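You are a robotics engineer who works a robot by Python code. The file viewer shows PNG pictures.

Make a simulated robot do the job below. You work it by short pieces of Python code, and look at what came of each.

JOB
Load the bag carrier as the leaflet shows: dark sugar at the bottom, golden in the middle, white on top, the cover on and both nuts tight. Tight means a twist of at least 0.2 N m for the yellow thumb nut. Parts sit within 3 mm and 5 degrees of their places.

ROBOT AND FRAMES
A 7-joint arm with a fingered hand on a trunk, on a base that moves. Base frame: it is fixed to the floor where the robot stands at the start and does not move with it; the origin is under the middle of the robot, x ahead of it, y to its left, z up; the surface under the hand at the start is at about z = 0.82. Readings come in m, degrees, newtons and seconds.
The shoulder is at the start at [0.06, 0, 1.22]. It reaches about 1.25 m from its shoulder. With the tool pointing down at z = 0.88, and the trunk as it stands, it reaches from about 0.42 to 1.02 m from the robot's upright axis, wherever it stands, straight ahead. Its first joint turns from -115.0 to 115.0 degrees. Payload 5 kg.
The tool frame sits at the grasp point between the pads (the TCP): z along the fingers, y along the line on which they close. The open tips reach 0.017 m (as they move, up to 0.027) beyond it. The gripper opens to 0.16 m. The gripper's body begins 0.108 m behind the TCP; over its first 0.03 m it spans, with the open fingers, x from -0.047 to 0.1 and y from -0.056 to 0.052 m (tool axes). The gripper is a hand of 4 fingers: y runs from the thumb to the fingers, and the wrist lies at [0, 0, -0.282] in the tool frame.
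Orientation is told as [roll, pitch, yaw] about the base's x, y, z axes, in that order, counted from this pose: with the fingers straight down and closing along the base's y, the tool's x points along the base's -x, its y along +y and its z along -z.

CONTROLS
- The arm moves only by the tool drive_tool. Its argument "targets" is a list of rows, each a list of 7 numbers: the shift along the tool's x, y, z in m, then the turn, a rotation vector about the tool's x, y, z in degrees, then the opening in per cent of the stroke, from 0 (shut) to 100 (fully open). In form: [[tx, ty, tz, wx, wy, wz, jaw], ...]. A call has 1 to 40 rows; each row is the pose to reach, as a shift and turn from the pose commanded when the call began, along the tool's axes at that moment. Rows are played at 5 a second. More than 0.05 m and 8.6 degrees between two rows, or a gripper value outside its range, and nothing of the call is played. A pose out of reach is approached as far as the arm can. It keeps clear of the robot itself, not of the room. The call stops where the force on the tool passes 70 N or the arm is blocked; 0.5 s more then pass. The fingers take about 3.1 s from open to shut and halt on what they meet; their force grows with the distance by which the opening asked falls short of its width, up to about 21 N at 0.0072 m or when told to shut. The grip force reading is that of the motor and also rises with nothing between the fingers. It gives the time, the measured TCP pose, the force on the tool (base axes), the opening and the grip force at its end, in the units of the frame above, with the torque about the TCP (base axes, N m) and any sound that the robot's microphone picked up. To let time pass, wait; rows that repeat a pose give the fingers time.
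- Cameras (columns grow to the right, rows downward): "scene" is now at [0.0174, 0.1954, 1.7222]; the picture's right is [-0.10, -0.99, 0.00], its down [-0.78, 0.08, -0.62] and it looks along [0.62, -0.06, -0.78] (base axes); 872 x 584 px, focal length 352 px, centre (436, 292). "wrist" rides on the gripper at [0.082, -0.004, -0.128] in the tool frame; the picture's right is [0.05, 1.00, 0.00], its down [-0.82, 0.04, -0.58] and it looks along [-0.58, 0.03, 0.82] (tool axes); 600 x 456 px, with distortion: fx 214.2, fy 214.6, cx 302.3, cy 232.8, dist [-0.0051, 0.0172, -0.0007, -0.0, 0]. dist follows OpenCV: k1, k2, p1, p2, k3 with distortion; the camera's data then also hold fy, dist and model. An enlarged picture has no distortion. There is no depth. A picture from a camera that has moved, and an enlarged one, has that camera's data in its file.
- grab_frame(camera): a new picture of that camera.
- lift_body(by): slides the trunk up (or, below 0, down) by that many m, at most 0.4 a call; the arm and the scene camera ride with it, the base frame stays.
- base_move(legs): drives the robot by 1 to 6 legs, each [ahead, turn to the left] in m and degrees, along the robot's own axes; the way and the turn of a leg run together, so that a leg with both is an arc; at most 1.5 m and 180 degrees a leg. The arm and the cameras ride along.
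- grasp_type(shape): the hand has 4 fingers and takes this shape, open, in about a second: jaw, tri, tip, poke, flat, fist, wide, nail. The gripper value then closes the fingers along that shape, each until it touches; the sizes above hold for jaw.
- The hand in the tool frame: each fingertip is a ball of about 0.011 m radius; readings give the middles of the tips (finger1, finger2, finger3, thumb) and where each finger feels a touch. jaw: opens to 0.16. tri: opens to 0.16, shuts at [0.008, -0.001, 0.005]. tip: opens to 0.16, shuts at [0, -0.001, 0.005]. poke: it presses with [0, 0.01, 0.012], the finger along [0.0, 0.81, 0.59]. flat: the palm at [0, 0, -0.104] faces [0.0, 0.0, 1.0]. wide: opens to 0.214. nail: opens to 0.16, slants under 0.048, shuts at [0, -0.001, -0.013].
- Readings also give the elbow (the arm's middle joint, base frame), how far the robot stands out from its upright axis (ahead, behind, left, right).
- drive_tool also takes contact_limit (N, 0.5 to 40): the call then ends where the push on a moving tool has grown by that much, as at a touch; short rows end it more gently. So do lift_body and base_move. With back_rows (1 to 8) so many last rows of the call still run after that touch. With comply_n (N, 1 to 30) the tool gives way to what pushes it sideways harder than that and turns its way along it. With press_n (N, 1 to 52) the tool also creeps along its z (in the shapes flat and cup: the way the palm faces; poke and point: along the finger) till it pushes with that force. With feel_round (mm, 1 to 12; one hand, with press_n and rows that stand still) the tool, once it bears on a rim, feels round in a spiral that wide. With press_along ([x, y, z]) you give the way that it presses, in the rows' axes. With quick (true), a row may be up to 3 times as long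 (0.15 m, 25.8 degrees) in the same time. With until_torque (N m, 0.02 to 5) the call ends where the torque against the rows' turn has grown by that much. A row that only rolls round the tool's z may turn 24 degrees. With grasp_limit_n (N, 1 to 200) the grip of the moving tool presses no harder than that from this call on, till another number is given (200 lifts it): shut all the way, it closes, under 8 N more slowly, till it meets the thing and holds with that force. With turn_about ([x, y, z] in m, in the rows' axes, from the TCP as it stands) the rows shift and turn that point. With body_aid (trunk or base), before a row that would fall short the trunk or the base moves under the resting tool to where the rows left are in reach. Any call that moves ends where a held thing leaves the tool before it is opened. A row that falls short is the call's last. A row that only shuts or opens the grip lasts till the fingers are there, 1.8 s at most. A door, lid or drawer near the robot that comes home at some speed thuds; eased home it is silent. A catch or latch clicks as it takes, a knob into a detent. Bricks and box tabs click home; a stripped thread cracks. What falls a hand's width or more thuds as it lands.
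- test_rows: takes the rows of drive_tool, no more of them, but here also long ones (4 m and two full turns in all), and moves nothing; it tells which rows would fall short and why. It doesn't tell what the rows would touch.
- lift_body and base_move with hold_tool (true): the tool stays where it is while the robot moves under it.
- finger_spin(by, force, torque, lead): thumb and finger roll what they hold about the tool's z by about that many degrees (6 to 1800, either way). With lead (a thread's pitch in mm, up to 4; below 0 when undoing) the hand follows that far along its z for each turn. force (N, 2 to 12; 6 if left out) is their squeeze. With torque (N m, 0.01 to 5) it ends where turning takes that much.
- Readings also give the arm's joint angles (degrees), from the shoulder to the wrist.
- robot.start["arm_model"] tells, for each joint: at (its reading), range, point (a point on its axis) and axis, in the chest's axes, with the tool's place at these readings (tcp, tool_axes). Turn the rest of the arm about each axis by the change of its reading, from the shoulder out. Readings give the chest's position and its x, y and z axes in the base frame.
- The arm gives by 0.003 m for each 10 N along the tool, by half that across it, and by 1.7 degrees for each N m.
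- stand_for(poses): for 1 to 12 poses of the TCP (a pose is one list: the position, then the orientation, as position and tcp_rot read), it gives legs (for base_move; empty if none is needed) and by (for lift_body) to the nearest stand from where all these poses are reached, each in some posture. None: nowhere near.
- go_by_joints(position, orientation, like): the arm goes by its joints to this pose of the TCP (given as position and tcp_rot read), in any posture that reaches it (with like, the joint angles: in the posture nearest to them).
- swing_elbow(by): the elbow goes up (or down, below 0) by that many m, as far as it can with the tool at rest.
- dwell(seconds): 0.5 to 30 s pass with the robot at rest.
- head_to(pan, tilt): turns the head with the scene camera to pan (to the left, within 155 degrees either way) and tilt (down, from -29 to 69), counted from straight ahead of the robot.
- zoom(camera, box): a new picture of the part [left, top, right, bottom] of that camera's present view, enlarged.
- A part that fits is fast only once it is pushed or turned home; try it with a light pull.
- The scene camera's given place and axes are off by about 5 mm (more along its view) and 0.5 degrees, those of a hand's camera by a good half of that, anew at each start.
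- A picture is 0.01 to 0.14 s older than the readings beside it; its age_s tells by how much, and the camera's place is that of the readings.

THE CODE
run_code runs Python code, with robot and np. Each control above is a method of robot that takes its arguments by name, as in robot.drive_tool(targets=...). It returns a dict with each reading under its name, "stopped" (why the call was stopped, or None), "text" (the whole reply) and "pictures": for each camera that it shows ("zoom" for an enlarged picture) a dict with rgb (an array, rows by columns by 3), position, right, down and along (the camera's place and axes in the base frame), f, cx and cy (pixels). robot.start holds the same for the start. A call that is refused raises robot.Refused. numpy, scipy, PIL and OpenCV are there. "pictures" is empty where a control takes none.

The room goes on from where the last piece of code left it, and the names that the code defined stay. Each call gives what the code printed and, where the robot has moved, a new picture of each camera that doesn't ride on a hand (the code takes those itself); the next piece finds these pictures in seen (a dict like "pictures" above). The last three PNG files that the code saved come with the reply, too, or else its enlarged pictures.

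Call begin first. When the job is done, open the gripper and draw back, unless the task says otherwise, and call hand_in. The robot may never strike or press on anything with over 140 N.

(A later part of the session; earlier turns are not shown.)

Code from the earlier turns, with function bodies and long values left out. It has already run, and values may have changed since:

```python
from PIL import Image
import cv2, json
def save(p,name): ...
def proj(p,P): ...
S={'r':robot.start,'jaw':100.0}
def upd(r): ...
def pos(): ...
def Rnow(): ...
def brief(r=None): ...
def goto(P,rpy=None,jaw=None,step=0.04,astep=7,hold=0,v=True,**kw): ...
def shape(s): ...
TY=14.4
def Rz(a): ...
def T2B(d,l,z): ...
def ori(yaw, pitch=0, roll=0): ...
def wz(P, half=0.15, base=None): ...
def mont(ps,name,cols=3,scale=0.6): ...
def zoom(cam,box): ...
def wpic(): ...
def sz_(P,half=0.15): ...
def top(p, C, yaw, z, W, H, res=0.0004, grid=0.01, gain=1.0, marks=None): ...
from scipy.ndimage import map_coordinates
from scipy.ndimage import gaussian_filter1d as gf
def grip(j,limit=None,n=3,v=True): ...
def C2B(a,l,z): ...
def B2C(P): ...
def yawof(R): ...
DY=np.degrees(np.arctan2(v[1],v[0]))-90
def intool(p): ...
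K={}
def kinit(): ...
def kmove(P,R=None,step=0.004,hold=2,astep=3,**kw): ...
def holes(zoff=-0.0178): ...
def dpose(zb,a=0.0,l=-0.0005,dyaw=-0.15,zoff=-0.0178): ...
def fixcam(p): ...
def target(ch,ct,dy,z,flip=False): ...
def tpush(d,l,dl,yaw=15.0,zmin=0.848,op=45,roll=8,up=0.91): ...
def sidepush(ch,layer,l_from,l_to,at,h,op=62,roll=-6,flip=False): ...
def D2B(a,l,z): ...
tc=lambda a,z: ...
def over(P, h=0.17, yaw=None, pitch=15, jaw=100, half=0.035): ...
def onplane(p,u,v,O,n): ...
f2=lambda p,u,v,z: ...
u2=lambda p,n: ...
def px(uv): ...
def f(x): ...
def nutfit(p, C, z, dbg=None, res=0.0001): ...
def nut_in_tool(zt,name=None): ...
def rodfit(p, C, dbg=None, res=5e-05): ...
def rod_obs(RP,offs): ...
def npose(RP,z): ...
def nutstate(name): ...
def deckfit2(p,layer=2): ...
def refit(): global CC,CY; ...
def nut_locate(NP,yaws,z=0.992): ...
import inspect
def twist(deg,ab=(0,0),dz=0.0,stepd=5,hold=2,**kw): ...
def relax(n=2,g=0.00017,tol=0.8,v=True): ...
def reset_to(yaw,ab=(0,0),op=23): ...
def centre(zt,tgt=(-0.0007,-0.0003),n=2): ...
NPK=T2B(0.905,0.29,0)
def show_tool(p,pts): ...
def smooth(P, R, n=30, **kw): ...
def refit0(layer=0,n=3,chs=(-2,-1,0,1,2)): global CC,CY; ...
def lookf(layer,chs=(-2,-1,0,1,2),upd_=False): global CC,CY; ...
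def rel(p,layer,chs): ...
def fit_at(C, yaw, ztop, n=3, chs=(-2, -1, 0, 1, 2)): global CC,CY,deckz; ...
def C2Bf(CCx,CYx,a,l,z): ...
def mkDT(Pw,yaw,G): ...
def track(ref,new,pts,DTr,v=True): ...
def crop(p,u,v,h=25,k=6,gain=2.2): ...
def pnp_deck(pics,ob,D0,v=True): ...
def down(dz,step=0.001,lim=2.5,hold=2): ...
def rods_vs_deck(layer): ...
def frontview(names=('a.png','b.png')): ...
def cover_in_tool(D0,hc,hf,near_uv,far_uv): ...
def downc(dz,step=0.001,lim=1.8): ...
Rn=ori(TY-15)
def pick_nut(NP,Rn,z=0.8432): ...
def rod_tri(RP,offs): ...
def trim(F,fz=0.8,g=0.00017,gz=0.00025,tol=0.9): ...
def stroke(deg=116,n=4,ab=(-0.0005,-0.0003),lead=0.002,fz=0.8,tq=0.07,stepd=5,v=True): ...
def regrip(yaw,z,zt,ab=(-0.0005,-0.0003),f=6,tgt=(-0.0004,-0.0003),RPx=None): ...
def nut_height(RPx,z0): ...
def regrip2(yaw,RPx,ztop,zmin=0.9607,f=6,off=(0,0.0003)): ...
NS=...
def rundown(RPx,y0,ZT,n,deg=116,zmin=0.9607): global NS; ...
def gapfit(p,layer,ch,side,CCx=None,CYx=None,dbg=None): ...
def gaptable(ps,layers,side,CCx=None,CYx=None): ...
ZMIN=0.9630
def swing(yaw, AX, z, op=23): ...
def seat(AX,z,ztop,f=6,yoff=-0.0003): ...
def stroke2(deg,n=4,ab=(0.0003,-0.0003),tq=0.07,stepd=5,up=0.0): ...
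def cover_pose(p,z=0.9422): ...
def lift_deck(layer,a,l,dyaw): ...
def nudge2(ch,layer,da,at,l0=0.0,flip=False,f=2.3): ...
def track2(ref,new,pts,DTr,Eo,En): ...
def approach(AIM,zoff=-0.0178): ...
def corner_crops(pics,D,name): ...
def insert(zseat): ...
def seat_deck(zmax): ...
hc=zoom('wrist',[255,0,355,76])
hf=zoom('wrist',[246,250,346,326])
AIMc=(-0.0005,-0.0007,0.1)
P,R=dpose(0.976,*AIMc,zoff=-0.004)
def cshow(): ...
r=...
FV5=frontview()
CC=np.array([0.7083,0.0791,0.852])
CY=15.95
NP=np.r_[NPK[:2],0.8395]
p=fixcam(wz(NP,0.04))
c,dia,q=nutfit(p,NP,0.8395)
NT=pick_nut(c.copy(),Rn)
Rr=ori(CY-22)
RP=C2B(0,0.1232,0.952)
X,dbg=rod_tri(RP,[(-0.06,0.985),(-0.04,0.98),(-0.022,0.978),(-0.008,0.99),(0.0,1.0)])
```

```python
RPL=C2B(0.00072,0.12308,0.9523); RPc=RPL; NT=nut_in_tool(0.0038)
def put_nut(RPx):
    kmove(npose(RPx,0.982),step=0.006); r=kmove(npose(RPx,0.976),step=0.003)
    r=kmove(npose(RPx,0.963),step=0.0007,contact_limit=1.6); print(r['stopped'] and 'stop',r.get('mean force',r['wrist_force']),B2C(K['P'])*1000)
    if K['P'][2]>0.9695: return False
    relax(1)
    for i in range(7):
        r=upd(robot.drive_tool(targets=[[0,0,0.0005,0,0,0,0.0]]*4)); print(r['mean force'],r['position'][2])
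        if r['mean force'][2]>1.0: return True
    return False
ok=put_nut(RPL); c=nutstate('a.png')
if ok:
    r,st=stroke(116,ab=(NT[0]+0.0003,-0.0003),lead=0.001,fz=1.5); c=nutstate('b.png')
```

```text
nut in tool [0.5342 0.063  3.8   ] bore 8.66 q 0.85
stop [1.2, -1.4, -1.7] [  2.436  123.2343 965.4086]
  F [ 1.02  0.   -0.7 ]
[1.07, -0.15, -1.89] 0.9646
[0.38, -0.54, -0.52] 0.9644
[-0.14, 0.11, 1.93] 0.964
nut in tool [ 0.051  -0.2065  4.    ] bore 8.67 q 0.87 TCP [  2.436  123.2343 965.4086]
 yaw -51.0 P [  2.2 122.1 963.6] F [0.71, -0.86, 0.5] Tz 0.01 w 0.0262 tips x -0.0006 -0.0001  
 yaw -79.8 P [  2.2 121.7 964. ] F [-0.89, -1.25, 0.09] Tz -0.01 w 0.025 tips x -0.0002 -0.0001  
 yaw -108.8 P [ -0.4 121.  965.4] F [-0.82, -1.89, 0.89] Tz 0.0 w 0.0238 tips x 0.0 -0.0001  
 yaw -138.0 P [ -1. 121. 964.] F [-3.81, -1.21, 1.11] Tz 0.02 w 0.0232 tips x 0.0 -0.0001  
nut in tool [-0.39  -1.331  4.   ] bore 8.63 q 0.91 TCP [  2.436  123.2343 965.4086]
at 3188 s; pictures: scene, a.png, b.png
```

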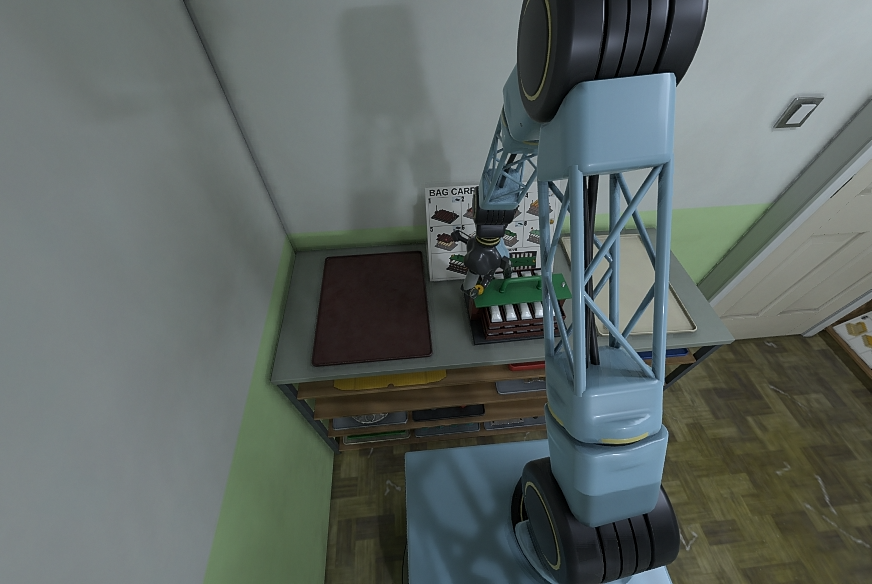

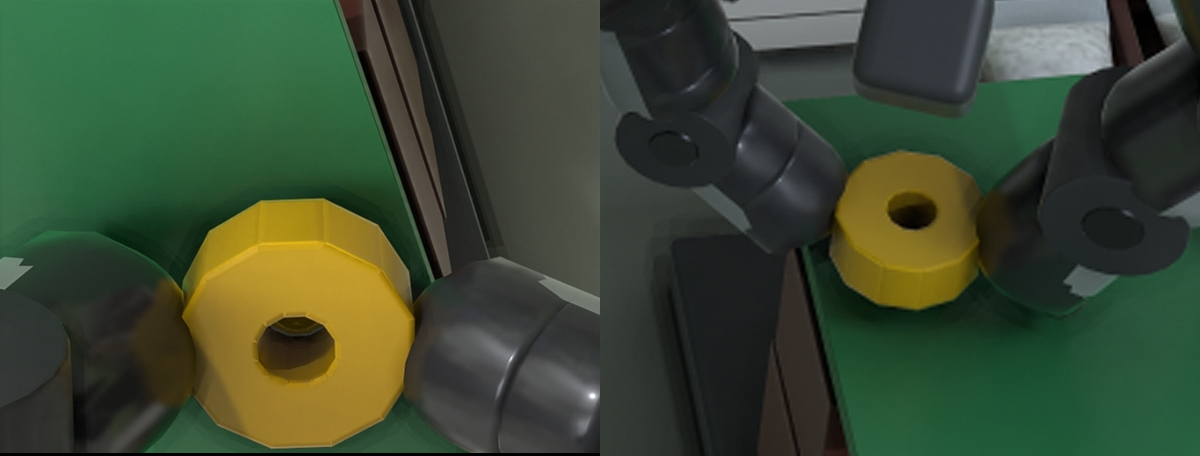

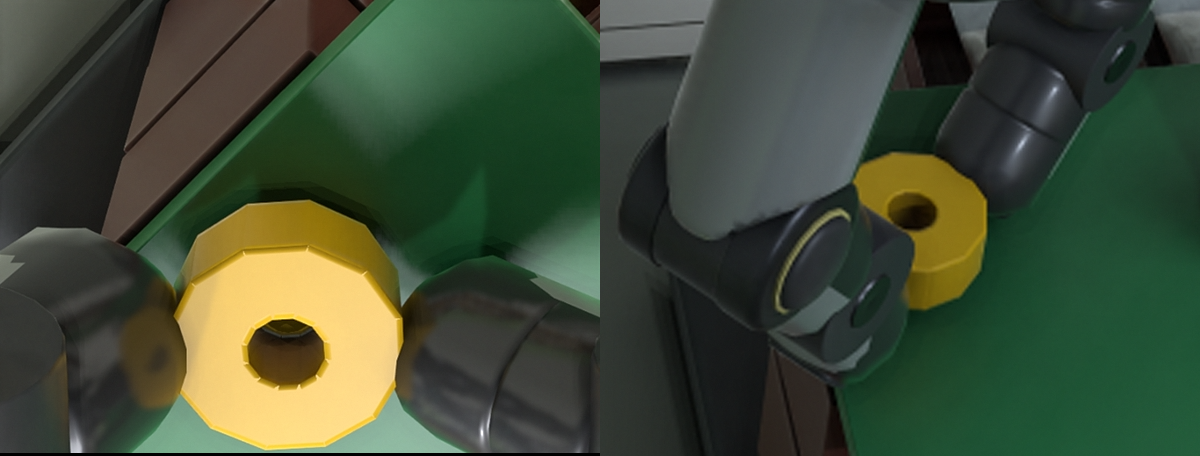

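```python
def run_cw(AX,y0,ZT,n,deg=116,ab=(0.0007,-0.0003)):
    global NS
    for i in range(n):
        z=max(ZMIN,ZT+0.0012); swing(CY+y0,AX,z); h=seat(AX,z,ZT); ZT+=0.2*(h-ZT); r,st=stroke2(deg,ab=ab); ZT-=0.00033; NS+=1
        if st: break
    return ZT,st
NS=1; ZT,st=run_cw(RPL,-22,0.9632,6); print(ZT,NS,st); c=nutstate('a.png')
```

```text
nut in tool [2.1484 0.8283 1.1883] bore 8.39 q 0.90
  TCP [  0.2 123.7 964.4] top 960.2 w 0.0219 [None, [0.0, 0.0131, 0.0055], None, [0.0015, -0.0141, 0.0044]] [0.0, -0.52, -0.03]
   -51 z963.9 F[-1.0, -2.0, 0.6] T0.02 | -80 z964.8 F[0.9, -0.5, 0.4] T0.04 | -109 z964.7 F[-0.9, 0.1, -0.1] T0.04 | -138 z964.6 F[-1.2, 1.0, 0.1] T0.04
nut in tool [-0.7143  0.9326  1.1187] bore 8.45 q 0.91
  TCP [  0.8 124.  963.9] top 962.9 w 0.0212 [None, [0.001, 0.0132, 0.0059], None, [0.0005, -0.0141, 0.0038]] [0.16, 0.23, 0.19]
   -51 z963.4 F[-0.6, -1.1, 0.7] T0.02 | -80 z963.4 F[1.5, -0.2, 0.7] T0.04 | -109 z962.5 F[-0.2, -0.5, 0.0] T0.01 | -138 z962.3 F[-0.3, -0.8, 0.1] T0.06
nut in tool [1.3865 0.1493 0.8663] bore 8.45 q 0.91
  TCP [  0.2 123.6 963. ] top 960.3 w 0.0244 [None, [-0.0003, 0.0136, 0.0058], None, [-0.0012, -0.0132, 0.0038]] [-0.04, -0.17, -0.18]
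   -51 z963.0 F[1.6, -1.2, 0.4] T0.01 | -80 z962.9 F[-0.6, -0.7, 0.3] T0.02 | -109 z963.4 F[-0.9, -0.1, -0.2] T0.04 | -138 z962.6 F[-0.9, 0.1, -0.3] T0.01
nut in tool [0.3857 0.6432 1.6152] bore 8.48 q 0.91
  TCP [  0.5 123.9 962.8] top 960.5 w 0.023 [None, [-0.0009, 0.0127, 0.0064], None, [0.0014, -0.0133, 0.0033]] [-0.13, -0.81, 0.0]
   -51 z962.3 F[0.3, -3.7, 0.9] T0.04 | -80 z962.4 F[-0.2, -1.0, 0.4] T0.05 | -109 z962.2 F[-0.6, -0.5, 0.1] T0.02 | -138 z962.3 F[-0.6, -0.2, 0.2] T0.05
nut in tool [0.7303 0.005  2.4465] bore 8.46 q 0.91
  TCP [  0.9 123.1 963.3] top 959.9 w 0.0228 [None, [0.0003, 0.013, 0.0061], None, [0.0016, -0.0133, 0.004]] [0.19, -0.52, 0.14]
   -51 z963.3 F[-0.8, -1.2, 0.2] T0.06 | -80 z963.4 F[-0.3, -0.9, 0.3] T0.04 | -109 z963.4 F[-1.4, -0.9, 0.3] T0.01 | -138 z963.1 F[-2.0, -0.4, 0.2] T0.02
nut in tool [-0.9911 -0.0228  2.4764] bore 8.47 q 0.91
  TCP [  0.3 123.  962.8] top 960.9 w 0.0216 [None, [0.0009, 0.0134, 0.0055], None, [0.0012, -0.013, 0.0048]] [0.3, 0.3, 0.25]
   -51 z962.7 F[-0.8, -0.9, -0.3] T0.04 | -80 z962.8 F[-0.9, -0.8, 0.0] T0.02 | -109 z963.4 F[-1.4, -0.8, -0.3] T0.04 | -138 z963.5 F[-0.9, -1.0, -0.5] T0.04
0.9601310337239383 7 False
nut in tool [-0.1491 -0.1902  4.    ] bore 8.60 q 0.92 TCP [  0.2789 122.9575 962.7667]
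at 3304 s; pictures: scene, a.png
```

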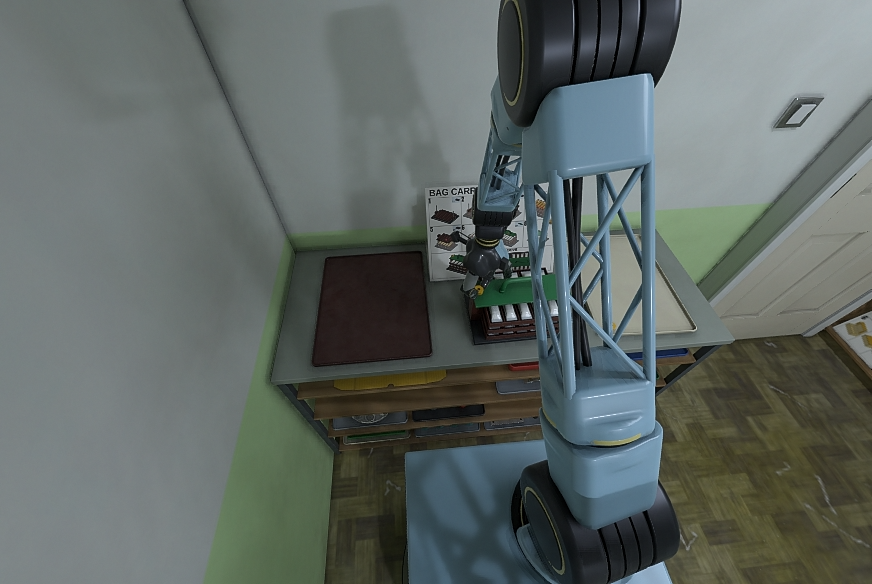

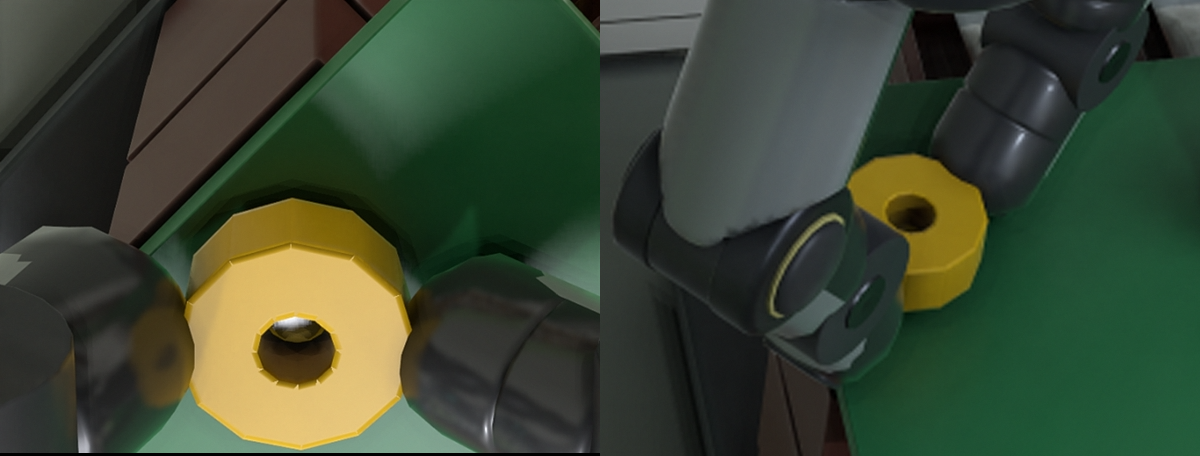

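```python
ZT,st=run_cw(RPL,-22,ZT,6); print(ZT,NS,st); c=nutstate('a.png')
```

```text
nut in tool [ 0.9817 -0.0744  3.2782] bore 8.40 q 0.91
  TCP [  0.8 123.8 963.7] top 958.6 w 0.0231 [None, [0.0009, 0.0129, 0.0057], None, [-0.0007, -0.014, 0.0043]] [0.14, -0.45, 0.18]
   -51 z963.9 F[-0.3, -1.0, 0.1] T0.00 | -80 z965.3 F[-0.4, -1.2, -0.0] T0.03 | -109 z965.2 F[-0.6, -0.1, 0.5] T0.06 | -138 z964.9 F[-0.4, 2.2, 0.3] T0.05
nut in tool [ 0.6884 -0.2335  2.917 ] bore 8.46 q 0.92
  TCP [  0.8 123.2 962.4] top 958.4 w 0.0209 [None, [-0.0003, 0.0134, 0.0072], None, [0.0008, -0.0129, 0.0041]] [-0.08, -0.07, 0.13]
   -51 z962.4 F[-0.8, -1.1, -0.0] T0.04 | -80 z962.5 F[-0.7, -0.4, -0.0] T0.02 | -109 z963.1 F[-0.3, -0.1, 0.0] T0.04 | -138 z962.8 F[-1.4, 0.1, 0.2] T0.02
nut in tool [ 0.8857 -0.1015  3.9782] bore 8.47 q 0.92
  TCP [  0.8 123.3 962.9] top 957.4 w 0.0242 [None, [0.0, 0.0128, 0.0068], None, [0.0009, -0.0145, 0.003]] [0.1, 0.44, 0.03]
   -51 z962.3 F[0.2, 0.2, -0.3] T0.01 | -80 z962.5 F[0.1, -1.0, -0.3] T0.01 | -109 z962.9 F[-0.5, -2.7, 0.4] T0.07 | -138 z963.0 F[-2.2, -2.2, -0.4] T0.03
nut in tool [-1.1156  0.3663  4.3983] bore 8.48 q 0.92
  TCP [  0.5 123.1 962.6] top 959.6 w 0.0235 [None, [0.0, 0.0131, 0.0054], None, [0.0012, -0.0143, 0.0037]] [0.65, 0.33, 0.13]
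   -50 z962.8 F[0.2, -0.5, -0.0] T0.07 | -80 z962.5 F[2.4, -2.3, -0.0] T0.01 | -109 z962.4 F[0.1, 0.6, 0.1] T0.05 | -138 z962.5 F[0.3, 0.6, -0.1] T0.01
nut in tool [ 1.146  -0.3051  5.0896] bore 8.44 q 0.92
  TCP [  0.6 123.6 963.1] top 957.0 w 0.025 [None, [-0.0013, 0.0135, 0.0061], None, [0.0015, -0.0144, 0.0046]] [0.21, -0.21, 0.05]
   -51 z962.3 F[-0.7, -0.5, -0.3] T0.02 | -80 z961.8 F[-0.6, -0.5, 0.2] T0.01 | -109 z962.7 F[-0.8, -0.4, -0.1] T0.03 | -138 z962.3 F[-0.6, -0.3, -0.1] T0.04
nut in tool [0.2632 1.3515 5.4617] bore 8.46 q 0.92
  TCP [  0.7 124.6 962.8] top 956.7 w 0.0228 [None, [-0.0018, 0.0128, 0.006], None, [0.0021, -0.0137, 0.0049]] [0.0, -0.17, 0.11]
   -51 z963.5 F[-0.5, -0.6, -0.0] T0.03 | -80 z963.4 F[-0.0, -1.1, -0.2] T0.03 | -109 z963.4 F[-1.1, -1.2, 0.0] T0.03 | -138 z963.9 F[1.2, -1.1, -1.6] T0.06
0.9571219803763225 13 False
nut in tool [-0.1042  0.26    4.    ] bore 8.42 q 0.92 TCP [  0.6845 124.637  962.8151]
at 3421 s; pictures: scene, a.png
```

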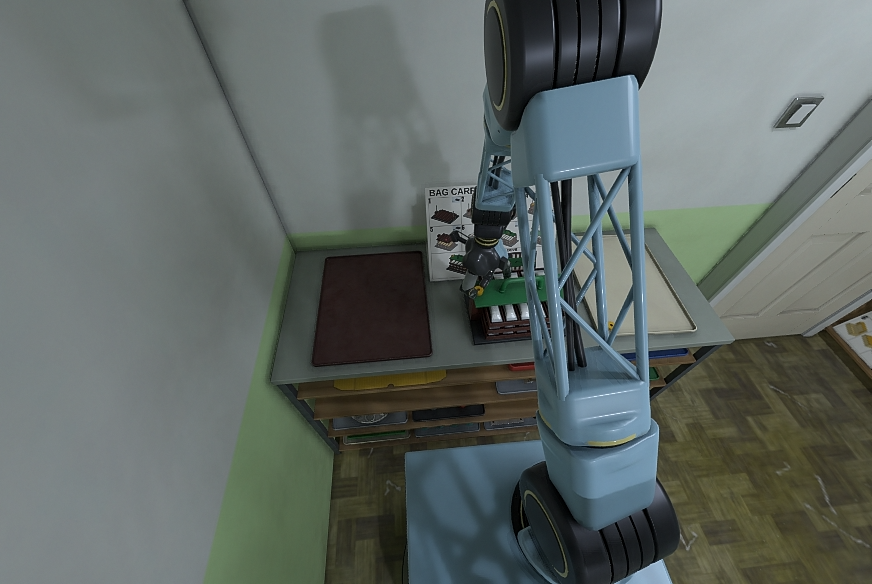

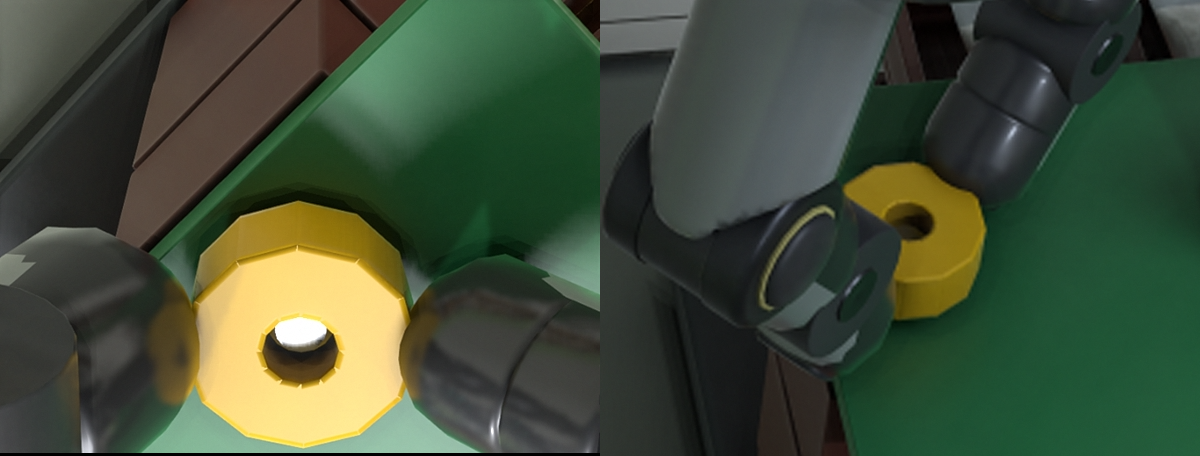

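```python
def run_cw(AX,y0,ZT,n,deg=116,ab=(0.0007,-0.0003),f=6,stepd=5):
    global NS
    for i in range(n):
        z=max(ZMIN,ZT+0.0012); swing(CY+y0,AX,z); h=seat(AX,z,ZT,f=f); ZT+=0.2*(h-ZT); r,st=stroke2(deg,ab=ab,stepd=stepd); ZT=max(0.957,ZT-0.00033); NS+=1
        if st: break
    return ZT,st
ZT,st=run_cw(RPL,-22,0.9575,3,f=10,stepd=4); print(ZT,NS,st); c=nutstate('a.png'); print(S['r']['text'])
```

```text
nut in tool [ 0.2159 -0.6055  5.8146] bore 8.46 q 0.92
  TCP [  0.9 123.3 963.3] top 957.3 w 0.0231 [None, [0.0018, 0.0115, 0.0061], None, [-0.001, -0.0145, 0.0044]] [-0.1, 0.06, 0.2]
   -37 z963.7 F[1.1, -0.8, 0.5] T0.12 STOP stopped in row 5: the torque grew by the amount asked; the commanded pose is now the measured one
0.9571381327537474 14 True
nut in tool [ 0.9402 -0.1661  4.    ] bore 8.30 q 0.79 TCP [  0.9185 123.2759 963.3146]
time_s: 3434.4
position: [0.675, 0.1972, 0.9637]
tcp_rot: [0.0, -0.2, -21.4]
wrist_force: [1.1, -0.8, 0.5]
wrist_torque: [-0.04, -0.02, 0.12]
grip_width: 0.0221
finger_force: 9.5
shape: tip
fingertips: [[0.03, 0.0943, 0.0044], [0.0006, 0.0209, 0.0057], [-0.0299, 0.0952, 0.0039], [-0.0001, -0.0239, 0.0044]]
touch: [-, [-0.0003, 0.013, 0.0064], -, [0.0006, -0.0141, 0.0044]]
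joint angles: [6.8, 31.8, 10.8, 119.2, -11.5, 29.8, -41.6]
elbow: [0.4318, 0.0863, 1.6236]
joints allow a turn about the tool's z of: [280.0, -180.0]
trunk travel left (down, up): [-0.576, 0.414]
robot x, y, heading: [0.08, 0.0245, 14.4]
stands out: [0.718, 0.31, 0.35, 0.35]
chest position: [0.0788, 0.0198, 1.2204]
chest axes: [[0.968, 0.2509, -0.0001], [-0.2509, 0.968, -0.0001], [0.0001, 0.0001, 1.0]]
head pan, tilt: [-5.6, 51.7]
stopped in row 5: the torque grew by the amount asked; the commanded pose is now the measured one
at 3434 s; pictures: scene, a.png
```

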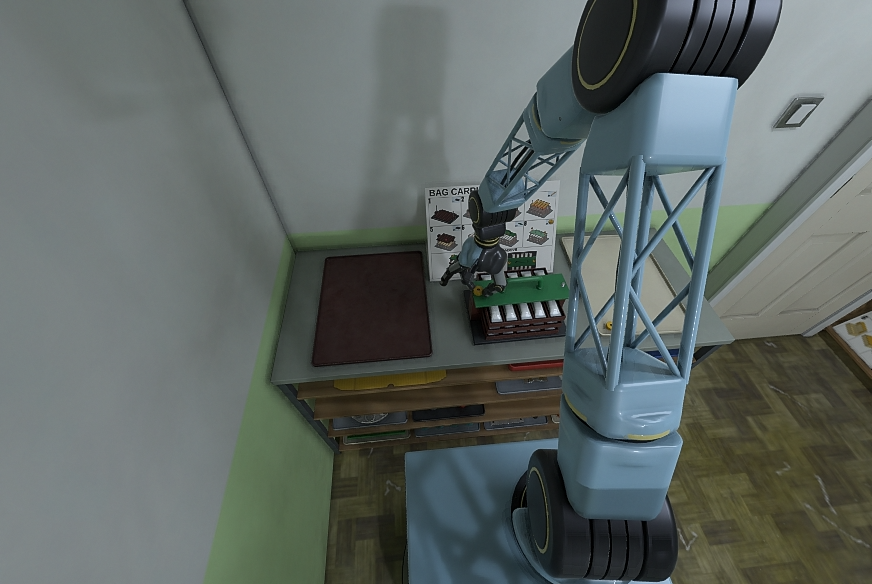

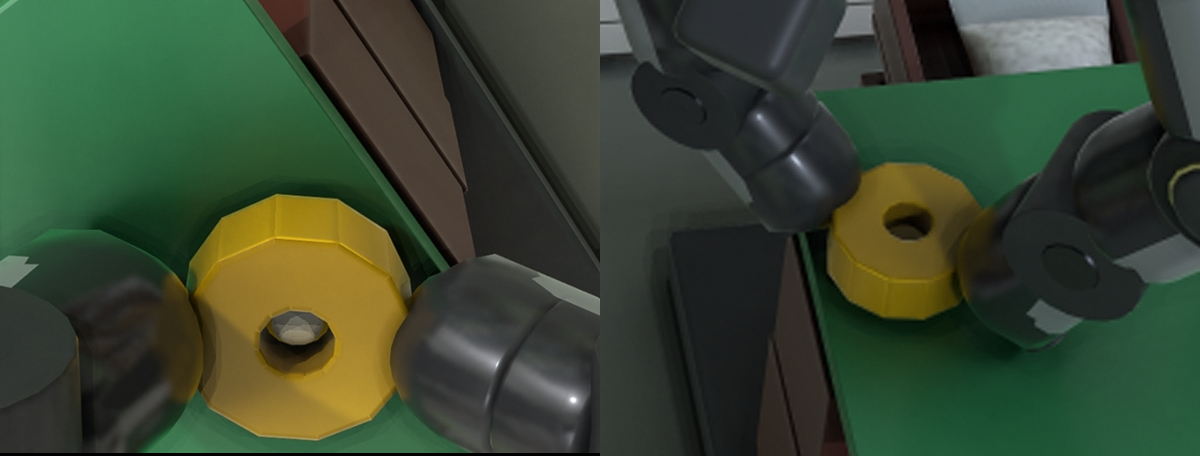

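```python
def nut_phase(zt=0.0055):
    p=intool(zoom('wrist',[250,165,350,241])); c,dia,q=nutfit(p,[0,0],zt)
    f=cv2.GaussianBlur(p['rgb'].astype(np.float32),(0,0),0.8); yl=f[...,0]+f[...,1]-2*f[...,2]
    angs=np.radians(np.arange(130,231,1.0)); rr=np.arange(0.0115,0.0145,0.00002); R_=[]
    for a_ in angs:
        q_=proj(p,np.c_[c[0]+rr*np.cos(a_),c[1]+rr*np.sin(a_),np.full(len(rr),zt)]); pr=map_coordinates(yl,[q_[:,1],q_[:,0]],order=1,mode='nearest'); R_.append(rr[np.argmin(np.gradient(gf(pr,3)))])
    R_=np.array(R_)*1000; best=None
    for ph in np.arange(0,30,0.25):
        m=1/np.cos(np.radians((np.degrees(angs)-ph)%30-15)); A=np.c_[m,np.cos(angs),np.sin(angs)]; x,res,_,_=np.linalg.lstsq(A,R_,rcond=None); e=np.sum((A@x-R_)**2)
        if x[0]>0 and (best is None or e<best[0]): best=(e,ph)
    return best[1],np.sqrt(best[0]/len(angs)),c,p
def torque(n=4):
    Ts=[];Fs=[]
    for i in range(n):
        r=upd(robot.dwell(seconds=0.5)); Ts.append(r['wrist_torque'][2]); Fs.append(r['mean force'])
    return np.mean(Ts),np.mean(Fs,0),r
def tighten(target=0.27,maxdeg=40,ylim=None):
    tot=0
    while tot<maxdeg:
        Tz,F,r=torque(4); ph,e,c,p=nut_phase(); y=yawof(Rnow())-CY
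        print('yaw %.1f Tz %.3f F %s ff %.1f w %.4f phase %.1f (%.2f) nut %s touch'%(y,Tz,F.round(1),r['finger_force'],r['grip_width'],ph,e,(c[:2]*1000).round(1)),r.get('touch'),[l for l in r['text'].split('\n') if 'sound' in l or 'hear' in l])
        if Tz>=target or np.hypot(*F[:2])>5 or r['grip_width']<0.017 or (ylim is not None and y<ylim): break
        dg=2.0 if Tz>target-0.08 else 3.0; tot+=dg
        d=Rnow().T@(np.array([F[0],F[1],0])*0.00015*(np.hypot(*F[:2])>1.0))
        rows=[[*map(float,d*j/3),0,0,float(dg*j/3),0.0] for j in (1,2,3,3)]
        r=upd(robot.drive_tool(targets=rows,turn_about=[0.0005,-0.0003,0.0]))
        sd=[l for l in r['text'].split('\n') if 'sound' in l or 'hear' in l]
        if sd or r['stopped']: print(sd,r['stopped']); break
    return Tz,p
r=grip(0,15,n=3); r=grip(0,21,n=3)
Tz,p=tighten(0.27,maxdeg=15); save(p,'a.png')
```

```text
t 3435.1 pos [0.675, 0.1972, 0.9636] rot [0.0, -0.2, -21.4] F [0.3, -1.1, 0.5] T [-0.02, -0.03, 0.07] w 0.0221 ff 15.1 stop None
    {'mean force': [-0.14, -0.39, 0.17], 'touch': [None, [0.0006, 0.0131, 0.0053], None, [0.0004, -0.0143, 0.0049]], "joints allow a turn about the tool's z of": [280.0, -180.0]}
    tips [[0.0295, 0.0941, 0.0044], [-0.001, 0.0196, 0.0059], [-0.0299, 0.0952, 0.0039], [-0.0003, -0.0229, 0.0033]]
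t 3435.8 pos [0.675, 0.1972, 0.9636] rot [0.2, -0.2, -21.4] F [0.3, 0.1, -0.6] T [-0.03, -0.02, 0.06] w 0.0217 ff 21.0 stop None
    {'mean force': [0.42, -0.36, 0.04], 'touch': [None, [0.0005, 0.0127, 0.0055], None, [-0.0002, -0.0141, 0.0051]], "joints allow a turn about the tool's z of": [280.0, -180.0]}
    tips [[0.0297, 0.0938, 0.0046], [-0.001, 0.0196, 0.0059], [-0.0299, 0.0952, 0.0039], [-0.0003, -0.0229, 0.0033]]
yaw -37.3 Tz 0.037 F [ 0.1 -0.6 -0.1] ff 20.6 w 0.0217 phase 17.2 (0.02) nut [ 0.  -0.2] touch [None, [0.0, 0.0132, 0.0058], None, [0.0004, -0.014, 0.0041]] []
yaw -40.7 Tz 0.103 F [-0.1 -2.5 -0.1] ff 21.6 w 0.0211 phase 15.8 (0.02) nut [ 0.1 -0.5] touch [None, [0.0001, 0.0113, 0.0057], None, [0.0, -0.0139, 0.0052]] []
yaw -43.5 Tz 0.095 F [ 2.6 -0.4 -0.2] ff 21.1 w 0.0211 phase 15.5 (0.02) nut [-0.  -0.3] touch [None, [-0.0009, 0.0139, 0.0061], None, [0.0003, -0.0142, 0.0061]] []
yaw -46.5 Tz 0.110 F [ 0.1 -0.8  0.1] ff 20.7 w 0.0211 phase 15.2 (0.01) nut [ 0.2 -0.4] touch [None, [0.0, 0.0119, 0.0056], None, [-0.0003, -0.0137, 0.0059]] []
yaw -49.6 Tz 0.113 F [-0.8 -0.2 -0.1] ff 21.1 w 0.0211 phase 15.2 (0.01) nut [ 0.3 -0.4] touch [None, [0.0, 0.012, 0.0061], None, [0.0003, -0.014, 0.006]] []
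at 3451 s; pictures: scene, a.png
```

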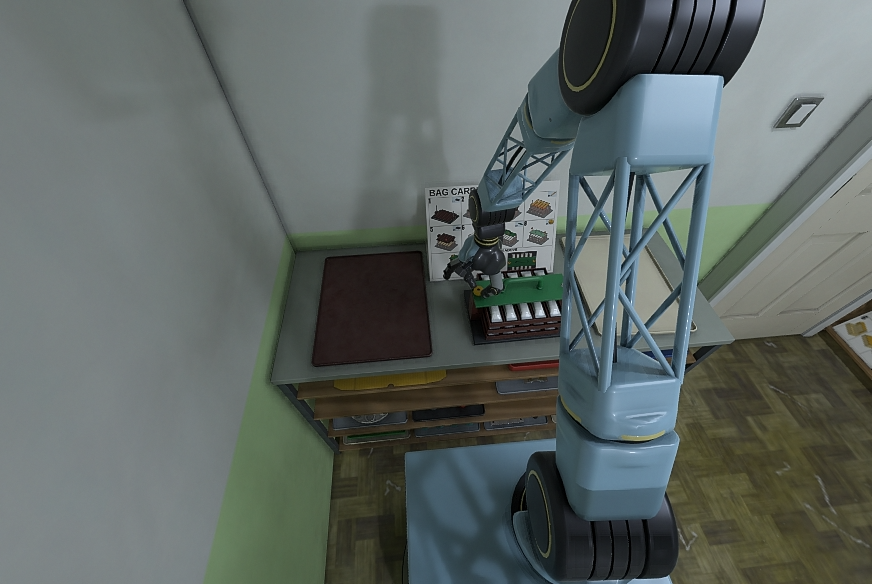

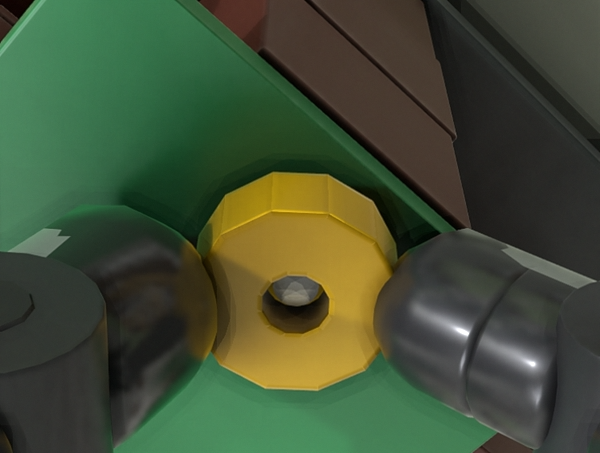

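```python
src=inspect.getsource(tighten).replace("dg=2.0 if Tz>target-0.08 else 3.0","dg=3.0 if Tz>target-0.07 else 6.0"); exec(src)
Tz,p=tighten(0.27,maxdeg=48,ylim=-134); save(p,'a.png')
```

```text
yaw -52.4 Tz 0.110 F [-0.5 -0.9  0.1] ff 21.2 w 0.0211 phase 14.2 (0.01) nut [ 0.3 -0.5] touch [None, [0.0006, 0.012, 0.006], None, [0.0002, -0.0138, 0.0052]] []
yaw -58.5 Tz 0.122 F [ 2.9  0.4 -0. ] ff 21.8 w 0.0210 phase 13.5 (0.01) nut [ 0.1 -0.2] touch [None, [0.0001, 0.0131, 0.0063], None, [-0.0001, -0.0131, 0.0064]] []
yaw -64.3 Tz 0.163 F [-0.7 -0.6  0.5] ff 21.3 w 0.0210 phase 13.0 (0.01) nut [ 0.1 -0.3] touch [None, [0.0, 0.013, 0.0057], None, [0.0002, -0.0132, 0.0051]] []
yaw -70.2 Tz 0.173 F [-0.5 -0.6  0.6] ff 21.1 w 0.0210 phase 12.5 (0.01) nut [ 0.  -0.3] touch [None, [-0.0001, 0.012, 0.0066], None, [0.0007, -0.0141, 0.0055]] []
yaw -76.2 Tz 0.170 F [-0.3 -0.5  0.8] ff 21.5 w 0.0210 phase 11.5 (0.02) nut [ 0.  -0.3] touch [None, [-0.0004, 0.0131, 0.0065], None, [0.0007, -0.0137, 0.006]] []
yaw -82.2 Tz 0.193 F [-0.  -0.7  2.4] ff 21.0 w 0.0210 phase 11.2 (0.02) nut [-0.2 -0.3] touch [None, [-0.0012, 0.0135, 0.0063], None, [0.001, -0.0145, 0.0044]] []
yaw -88.2 Tz 0.205 F [-0.5 -0.3  0.5] ff 21.1 w 0.0210 phase 10.2 (0.01) nut [ 0.  -0.3] touch [None, [-0.0011, 0.0131, 0.0062], None, [0.0015, -0.0142, 0.006]] []
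yaw -91.0 Tz 0.253 F [-0.5  0.8  0.8] ff 21.0 w 0.0210 phase 9.5 (0.02) nut [ 0.1 -0.3] touch [None, [-0.001, 0.0125, 0.0064], None, [0.0009, -0.0141, 0.0063]] []
yaw -94.4 Tz 0.223 F [-0.2  0.8  0.3] ff 21.5 w 0.0210 phase 9.2 (0.01) nut [ 0.2 -0.3] touch [None, [-0.0019, 0.0129, 0.0063], None, [0.001, -0.0141, 0.0065]] []
yaw -97.0 Tz 0.237 F [ 0.  -0.6  0.6] ff 20.5 w 0.0210 phase 8.8 (0.01) nut [ 0.1 -0.3] touch [None, [-0.001, 0.0126, 0.006], None, [0.0003, -0.0144, 0.0057]] []
at 3482 s; pictures: scene, a.png
```

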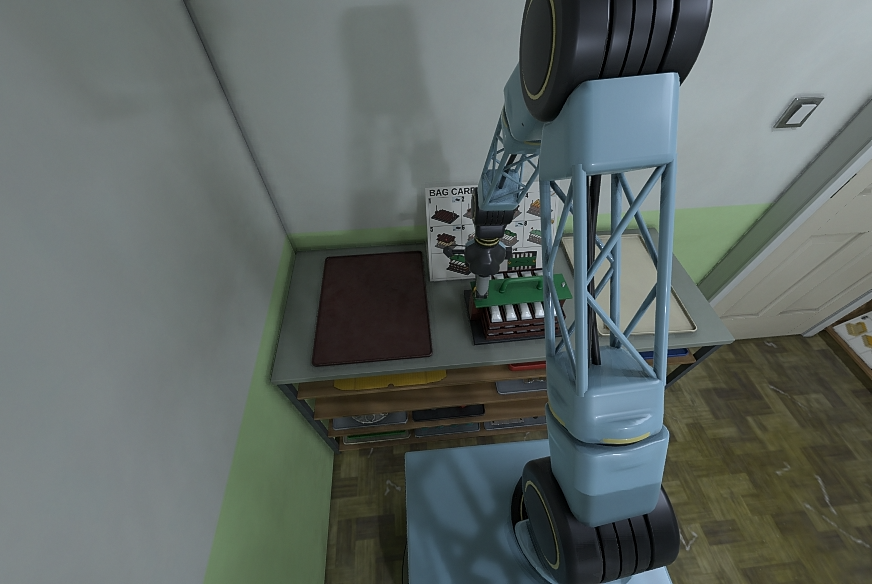

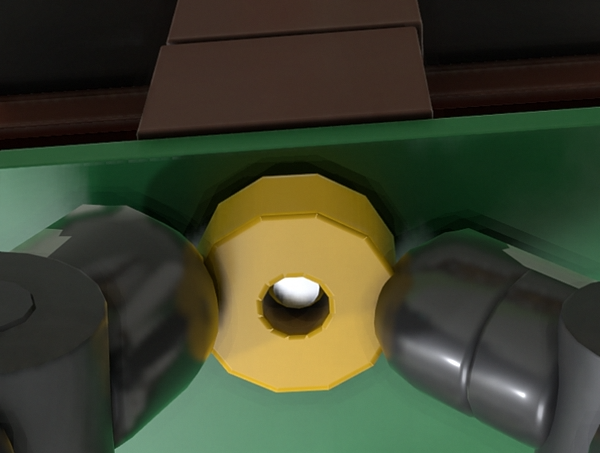

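```python
src=src.replace("dg=3.0 if Tz>target-0.07 else 6.0","dg=4.0 if Tz>target-0.07 else 6.0"); exec(src)
Tz,p=tighten(0.30,maxdeg=24,ylim=-130); print(torque(8)[0]); save(p,'a.png')
```

```text
yaw -100.0 Tz 0.247 F [-0.3  0.7  0.5] ff 21.3 w 0.0210 phase 8.2 (0.02) nut [ 0.3 -0.4] touch [None, [0.0, 0.0119, 0.0062], None, [0.0013, -0.0138, 0.0062]] []
yaw -104.2 Tz 0.295 F [ 0.  -0.7  0.4] ff 20.3 w 0.0210 phase 7.5 (0.02) nut [ 0.2 -0.4] touch [None, [-0.0009, 0.013, 0.0072], None, [0.0001, -0.0142, 0.0065]] []
yaw -108.0 Tz 0.298 F [-2.7  0.4  2.7] ff 21.3 w 0.0211 phase 7.0 (0.02) nut [ 0.2 -0.6] touch [None, [-0.0006, 0.0135, 0.0059], None, [0.0011, -0.0135, 0.0061]] []
yaw -112.1 Tz 0.292 F [-1.   1.5  3.5] ff 20.8 w 0.0211 phase 5.8 (0.01) nut [ 0.4 -0.5] touch [None, [-0.0016, 0.0129, 0.006], None, [0.001, -0.0136, 0.0058]] []
yaw -116.0 Tz 0.323 F [-0.5 -1.7  3.1] ff 21.3 w 0.0211 phase 5.5 (0.01) nut [ 0.2 -0.4] touch [None, [-0.0006, 0.0126, 0.0059], None, [0.0021, -0.0139, 0.0068]] []
0.30875
at 3500 s; pictures: scene, a.png
```

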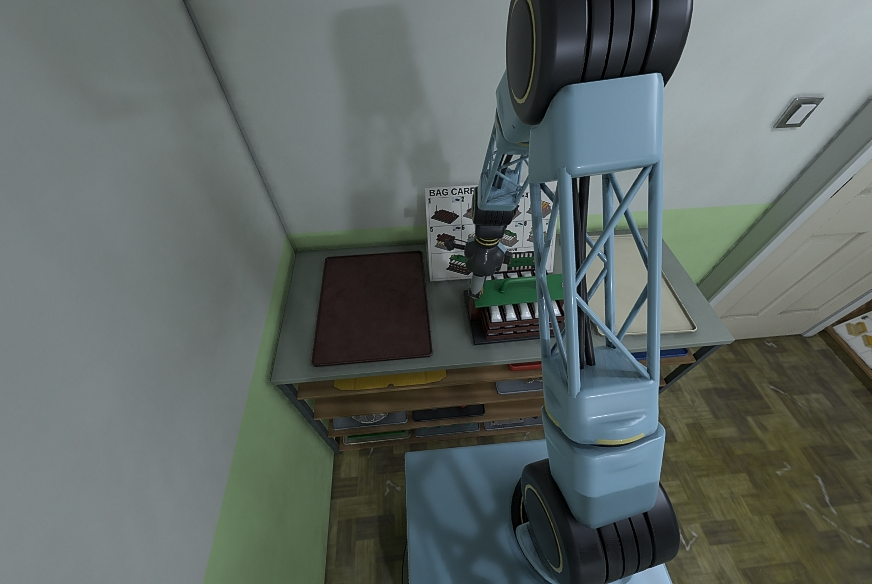

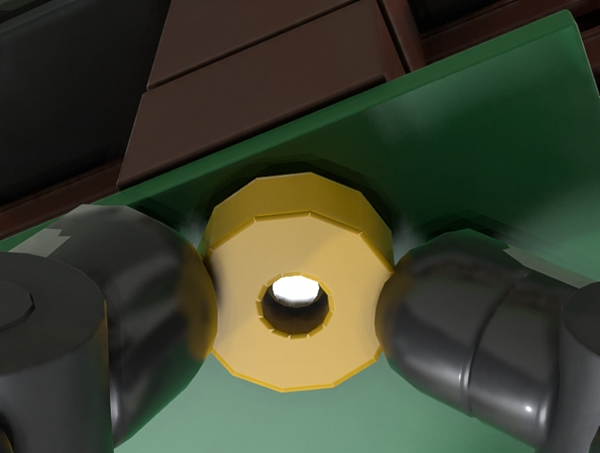

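```python
upd(robot.drive_tool(targets=[[0,0,0,0,0,-0.5*j,0.0] for j in (1,2,3,3)],turn_about=[0.0005,-0.0003,0.0])); Tz,F,r=torque(2); ph,e,c,p=nut_phase(); print(Tz,F,ph,yawof(Rnow())-CY)
grip(0,10,n=2,v=False); grip(23,6,n=3,v=False)
while S['r']['grip_width']<0.034: grip(23,n=1,v=False)
Tz,F,r=torque(4); ph,e,c,p=nut_phase(); print('open',Tz,F,ph,yawof(Rnow())-CY,r.get('touch')); LPH=(ph,yawof(Rnow()))
r=goto(pos()+[0,0,0.015],step=0.003,contact_limit=3,v=False); assert not r['stopped']
goto([*pos()[:2],1.08],step=0.025,v=False)
goto(C2B(-0.02,-0.05,1.10),ori(CY-60),v=False)
N1=np.array([0.7007,-0.2079,0.8397])
goto([*N1[:2],1.06],ori(CY-20),v=False)
goto([*N1[:2],0.93],ori(DY),step=0.03,hold=2,v=False); kinit(); kmove([*N1[:2],0.92],ori(DY))
p=fixcam(wz(N1,0.09)); c,dia,q=nutfit(p,N1,0.8397); print(c,q); N1=c
Image.fromarray(top(p,N1,DY,0.838,0.16,0.16,res=0.00025)).save('a.png'); save(sz_(N1,0.08),'b.png')
```

```text
0.22999999999999998 [-1.095  0.585  3.11 ] 6.75 -114.85000000000001
open 0.005 [-0.19    0.0675  0.14  ] 5.5 -115.25 None
[ 0.6998 -0.2083  0.8397] 0.9490489363670349
at 3516 s; pictures: scene, a.png, b.png
```

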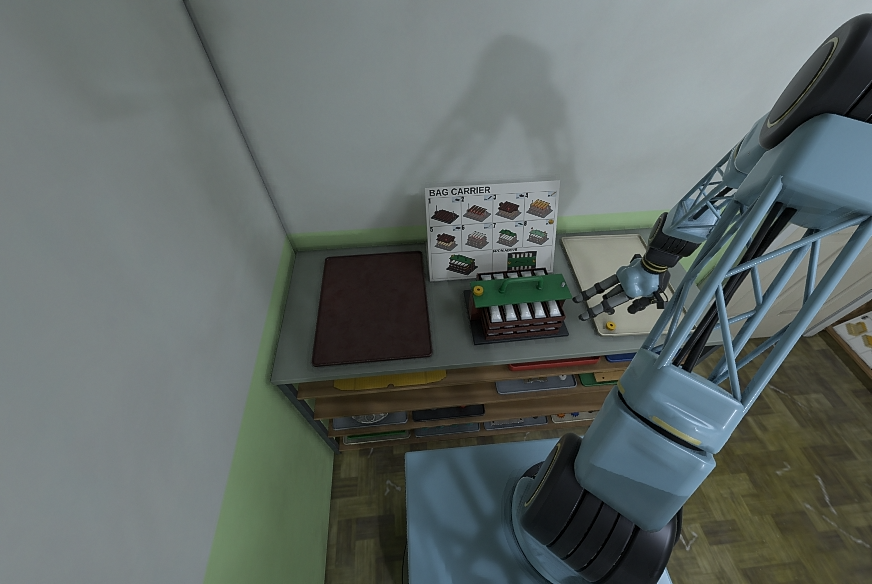

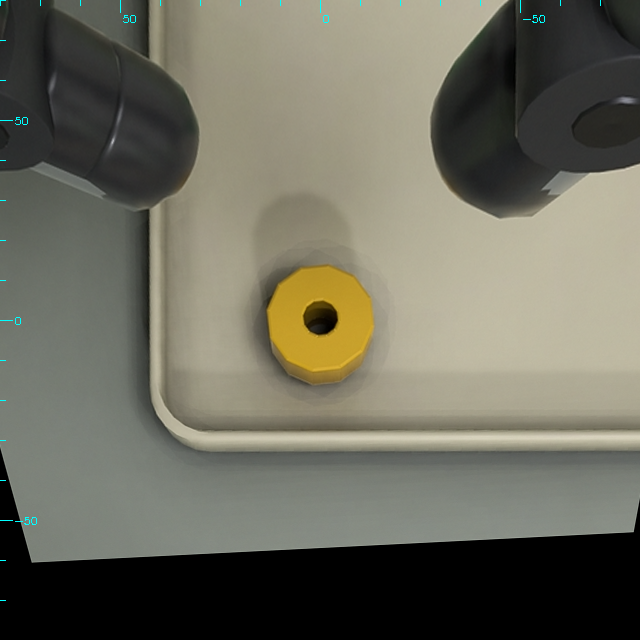

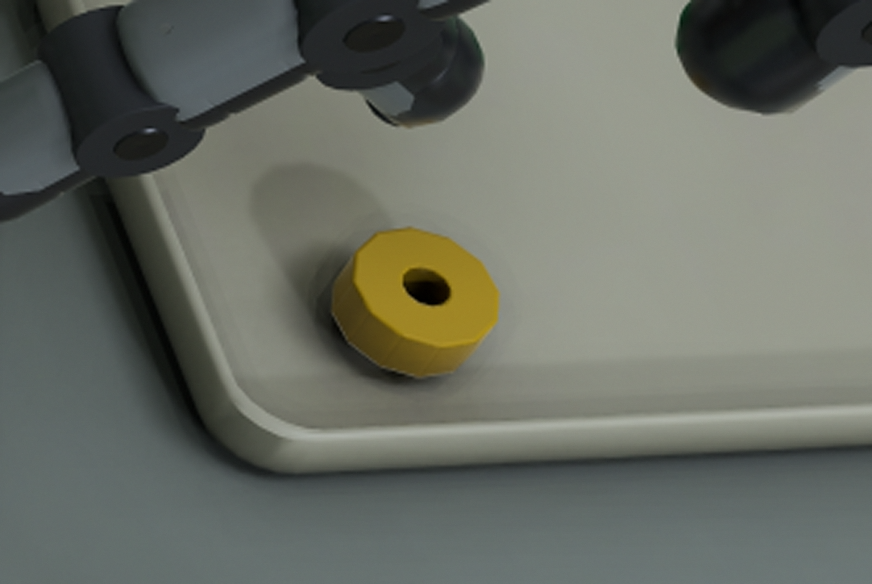

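```python
goto([*N1[:2],1.0]+Rz(DY)@np.array([-0.01,-0.02,0]),step=0.02,contact_limit=3,v=False)
Rp=ori(DY+27); dirp=Rz(DY)@np.array([0.45,-0.893,0]); B0=N1-dirp*0.0272
tipv=np.array([0,0.091,0.006]); tcp_=lambda B,z: np.r_[B[:2],z]-Rp@tipv
goto(tcp_(B0,0.99),Rp,jaw=100,hold=3,v=False)
while S['r']['grip_width']<0.156: goto(pos(),hold=2,v=False)
print(S['r']['fingertips'])
goto(tcp_(B0,0.885),Rp,step=0.02,contact_limit=3,v=False,hold=1); kinit()
r=kmove(tcp_(B0,0.868),Rp,step=0.005,contact_limit=2); r=kmove(tcp_(B0,0.856),step=0.004,contact_limit=2); brief(r); print(r['fingertips'])
mont([wpic(),sz_(N1,0.08)['rgb'][64:520,136:736]],'a.png',cols=2,scale=1)
```

```text
[[0.0296, 0.1237, -0.0143], [0.0, 0.091, 0.0055], [-0.0299, 0.123, -0.0135], [-0.0001, -0.0936, 0.0029]]
t 3530.2 pos [0.7403, -0.2574, 0.862] rot [0.1, 0.0, 39.6] F [-0.1, 0.3, -0.4] T [-0.01, 0.01, 0.02] w 0.159 ff 0.2 stop None
    {'mean force': [0.08, 0.06, -0.26], "joints allow a turn about the tool's z of": [360.0, -60.0]}
[[0.0296, 0.1237, -0.0143], [0.0, 0.091, 0.0055], [-0.0299, 0.123, -0.0135], [-0.0001, -0.0936, 0.0029]]
at 3530 s; pictures: scene, a.png
```

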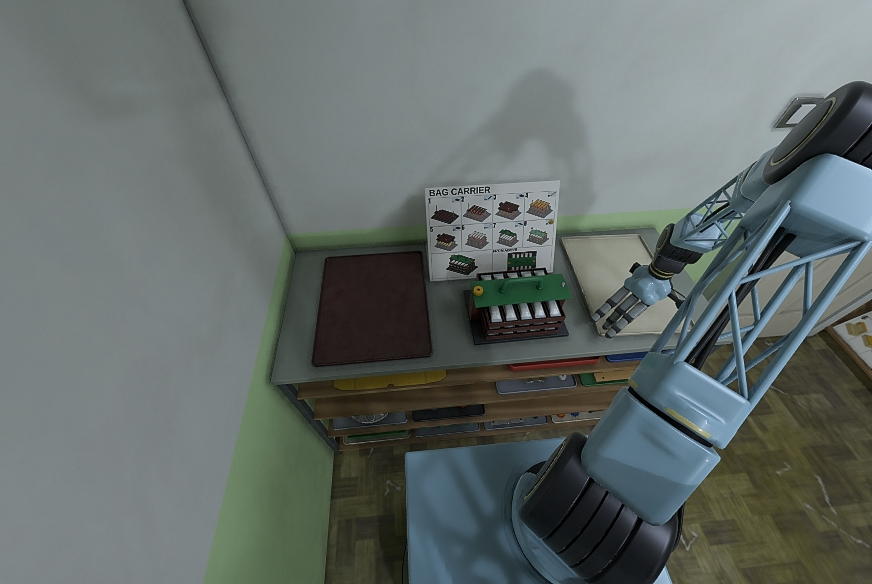

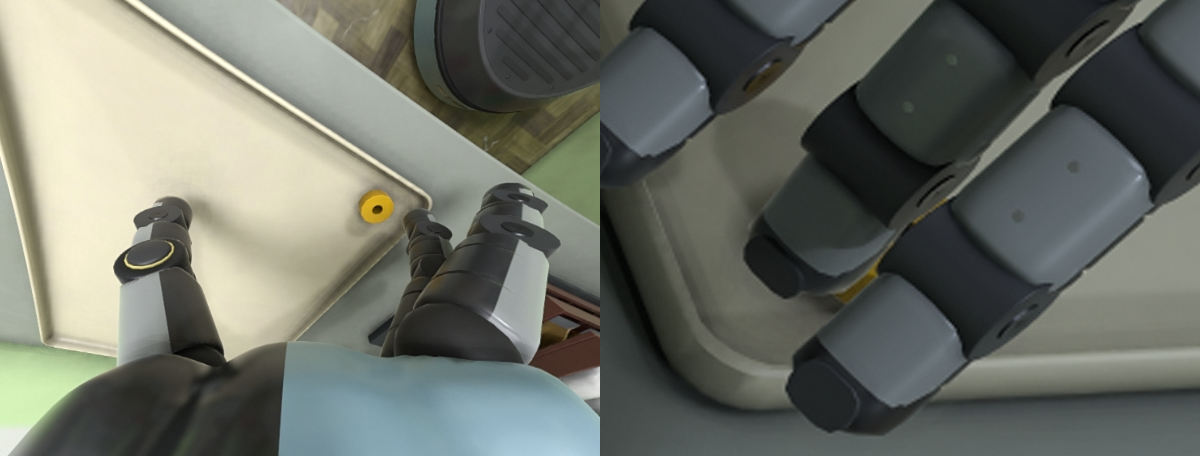

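```python
r=kmove(tcp_(B0,0.8385),step=0.001,contact_limit=1.5); print(r['stopped'],r.get('mean force',r['wrist_force']),r.get('touch'),K['P'][2]-0.006)
zb=K['P'][2]-0.006; assert zb<0.8425
if r['stopped']: kmove(K['P']+dirp*0.001+[0,0,0.0005],hold=1); zb=K['P'][2]-0.006
ims=[]
for k in range(3):
    r=kmove(K['P']+dirp*0.015,step=0.0015,contact_limit=2.5); print(r['stopped'],r.get('mean force'),r.get('touch'))
    Bp=K['P']+K['R']@tipv; ims.append(wz(Bp+dirp*0.02,0.06))
    if r['stopped']: break
kmove(K['P']-dirp*0.004,step=0.002,hold=0); goto(pos()+[0,0,0.03],step=0.006,v=False)
mont(ims,'a.png',cols=3,scale=0.9)
```

```text
None [0.55, -0.22, 0.07] None 0.838516741791772
None [-0.45, 0.08, -0.08] None
None [-0.11, 0.23, 0.09] None
None [-0.29, 0.29, -0.02] None
at 3544 s; pictures: scene, a.png
```

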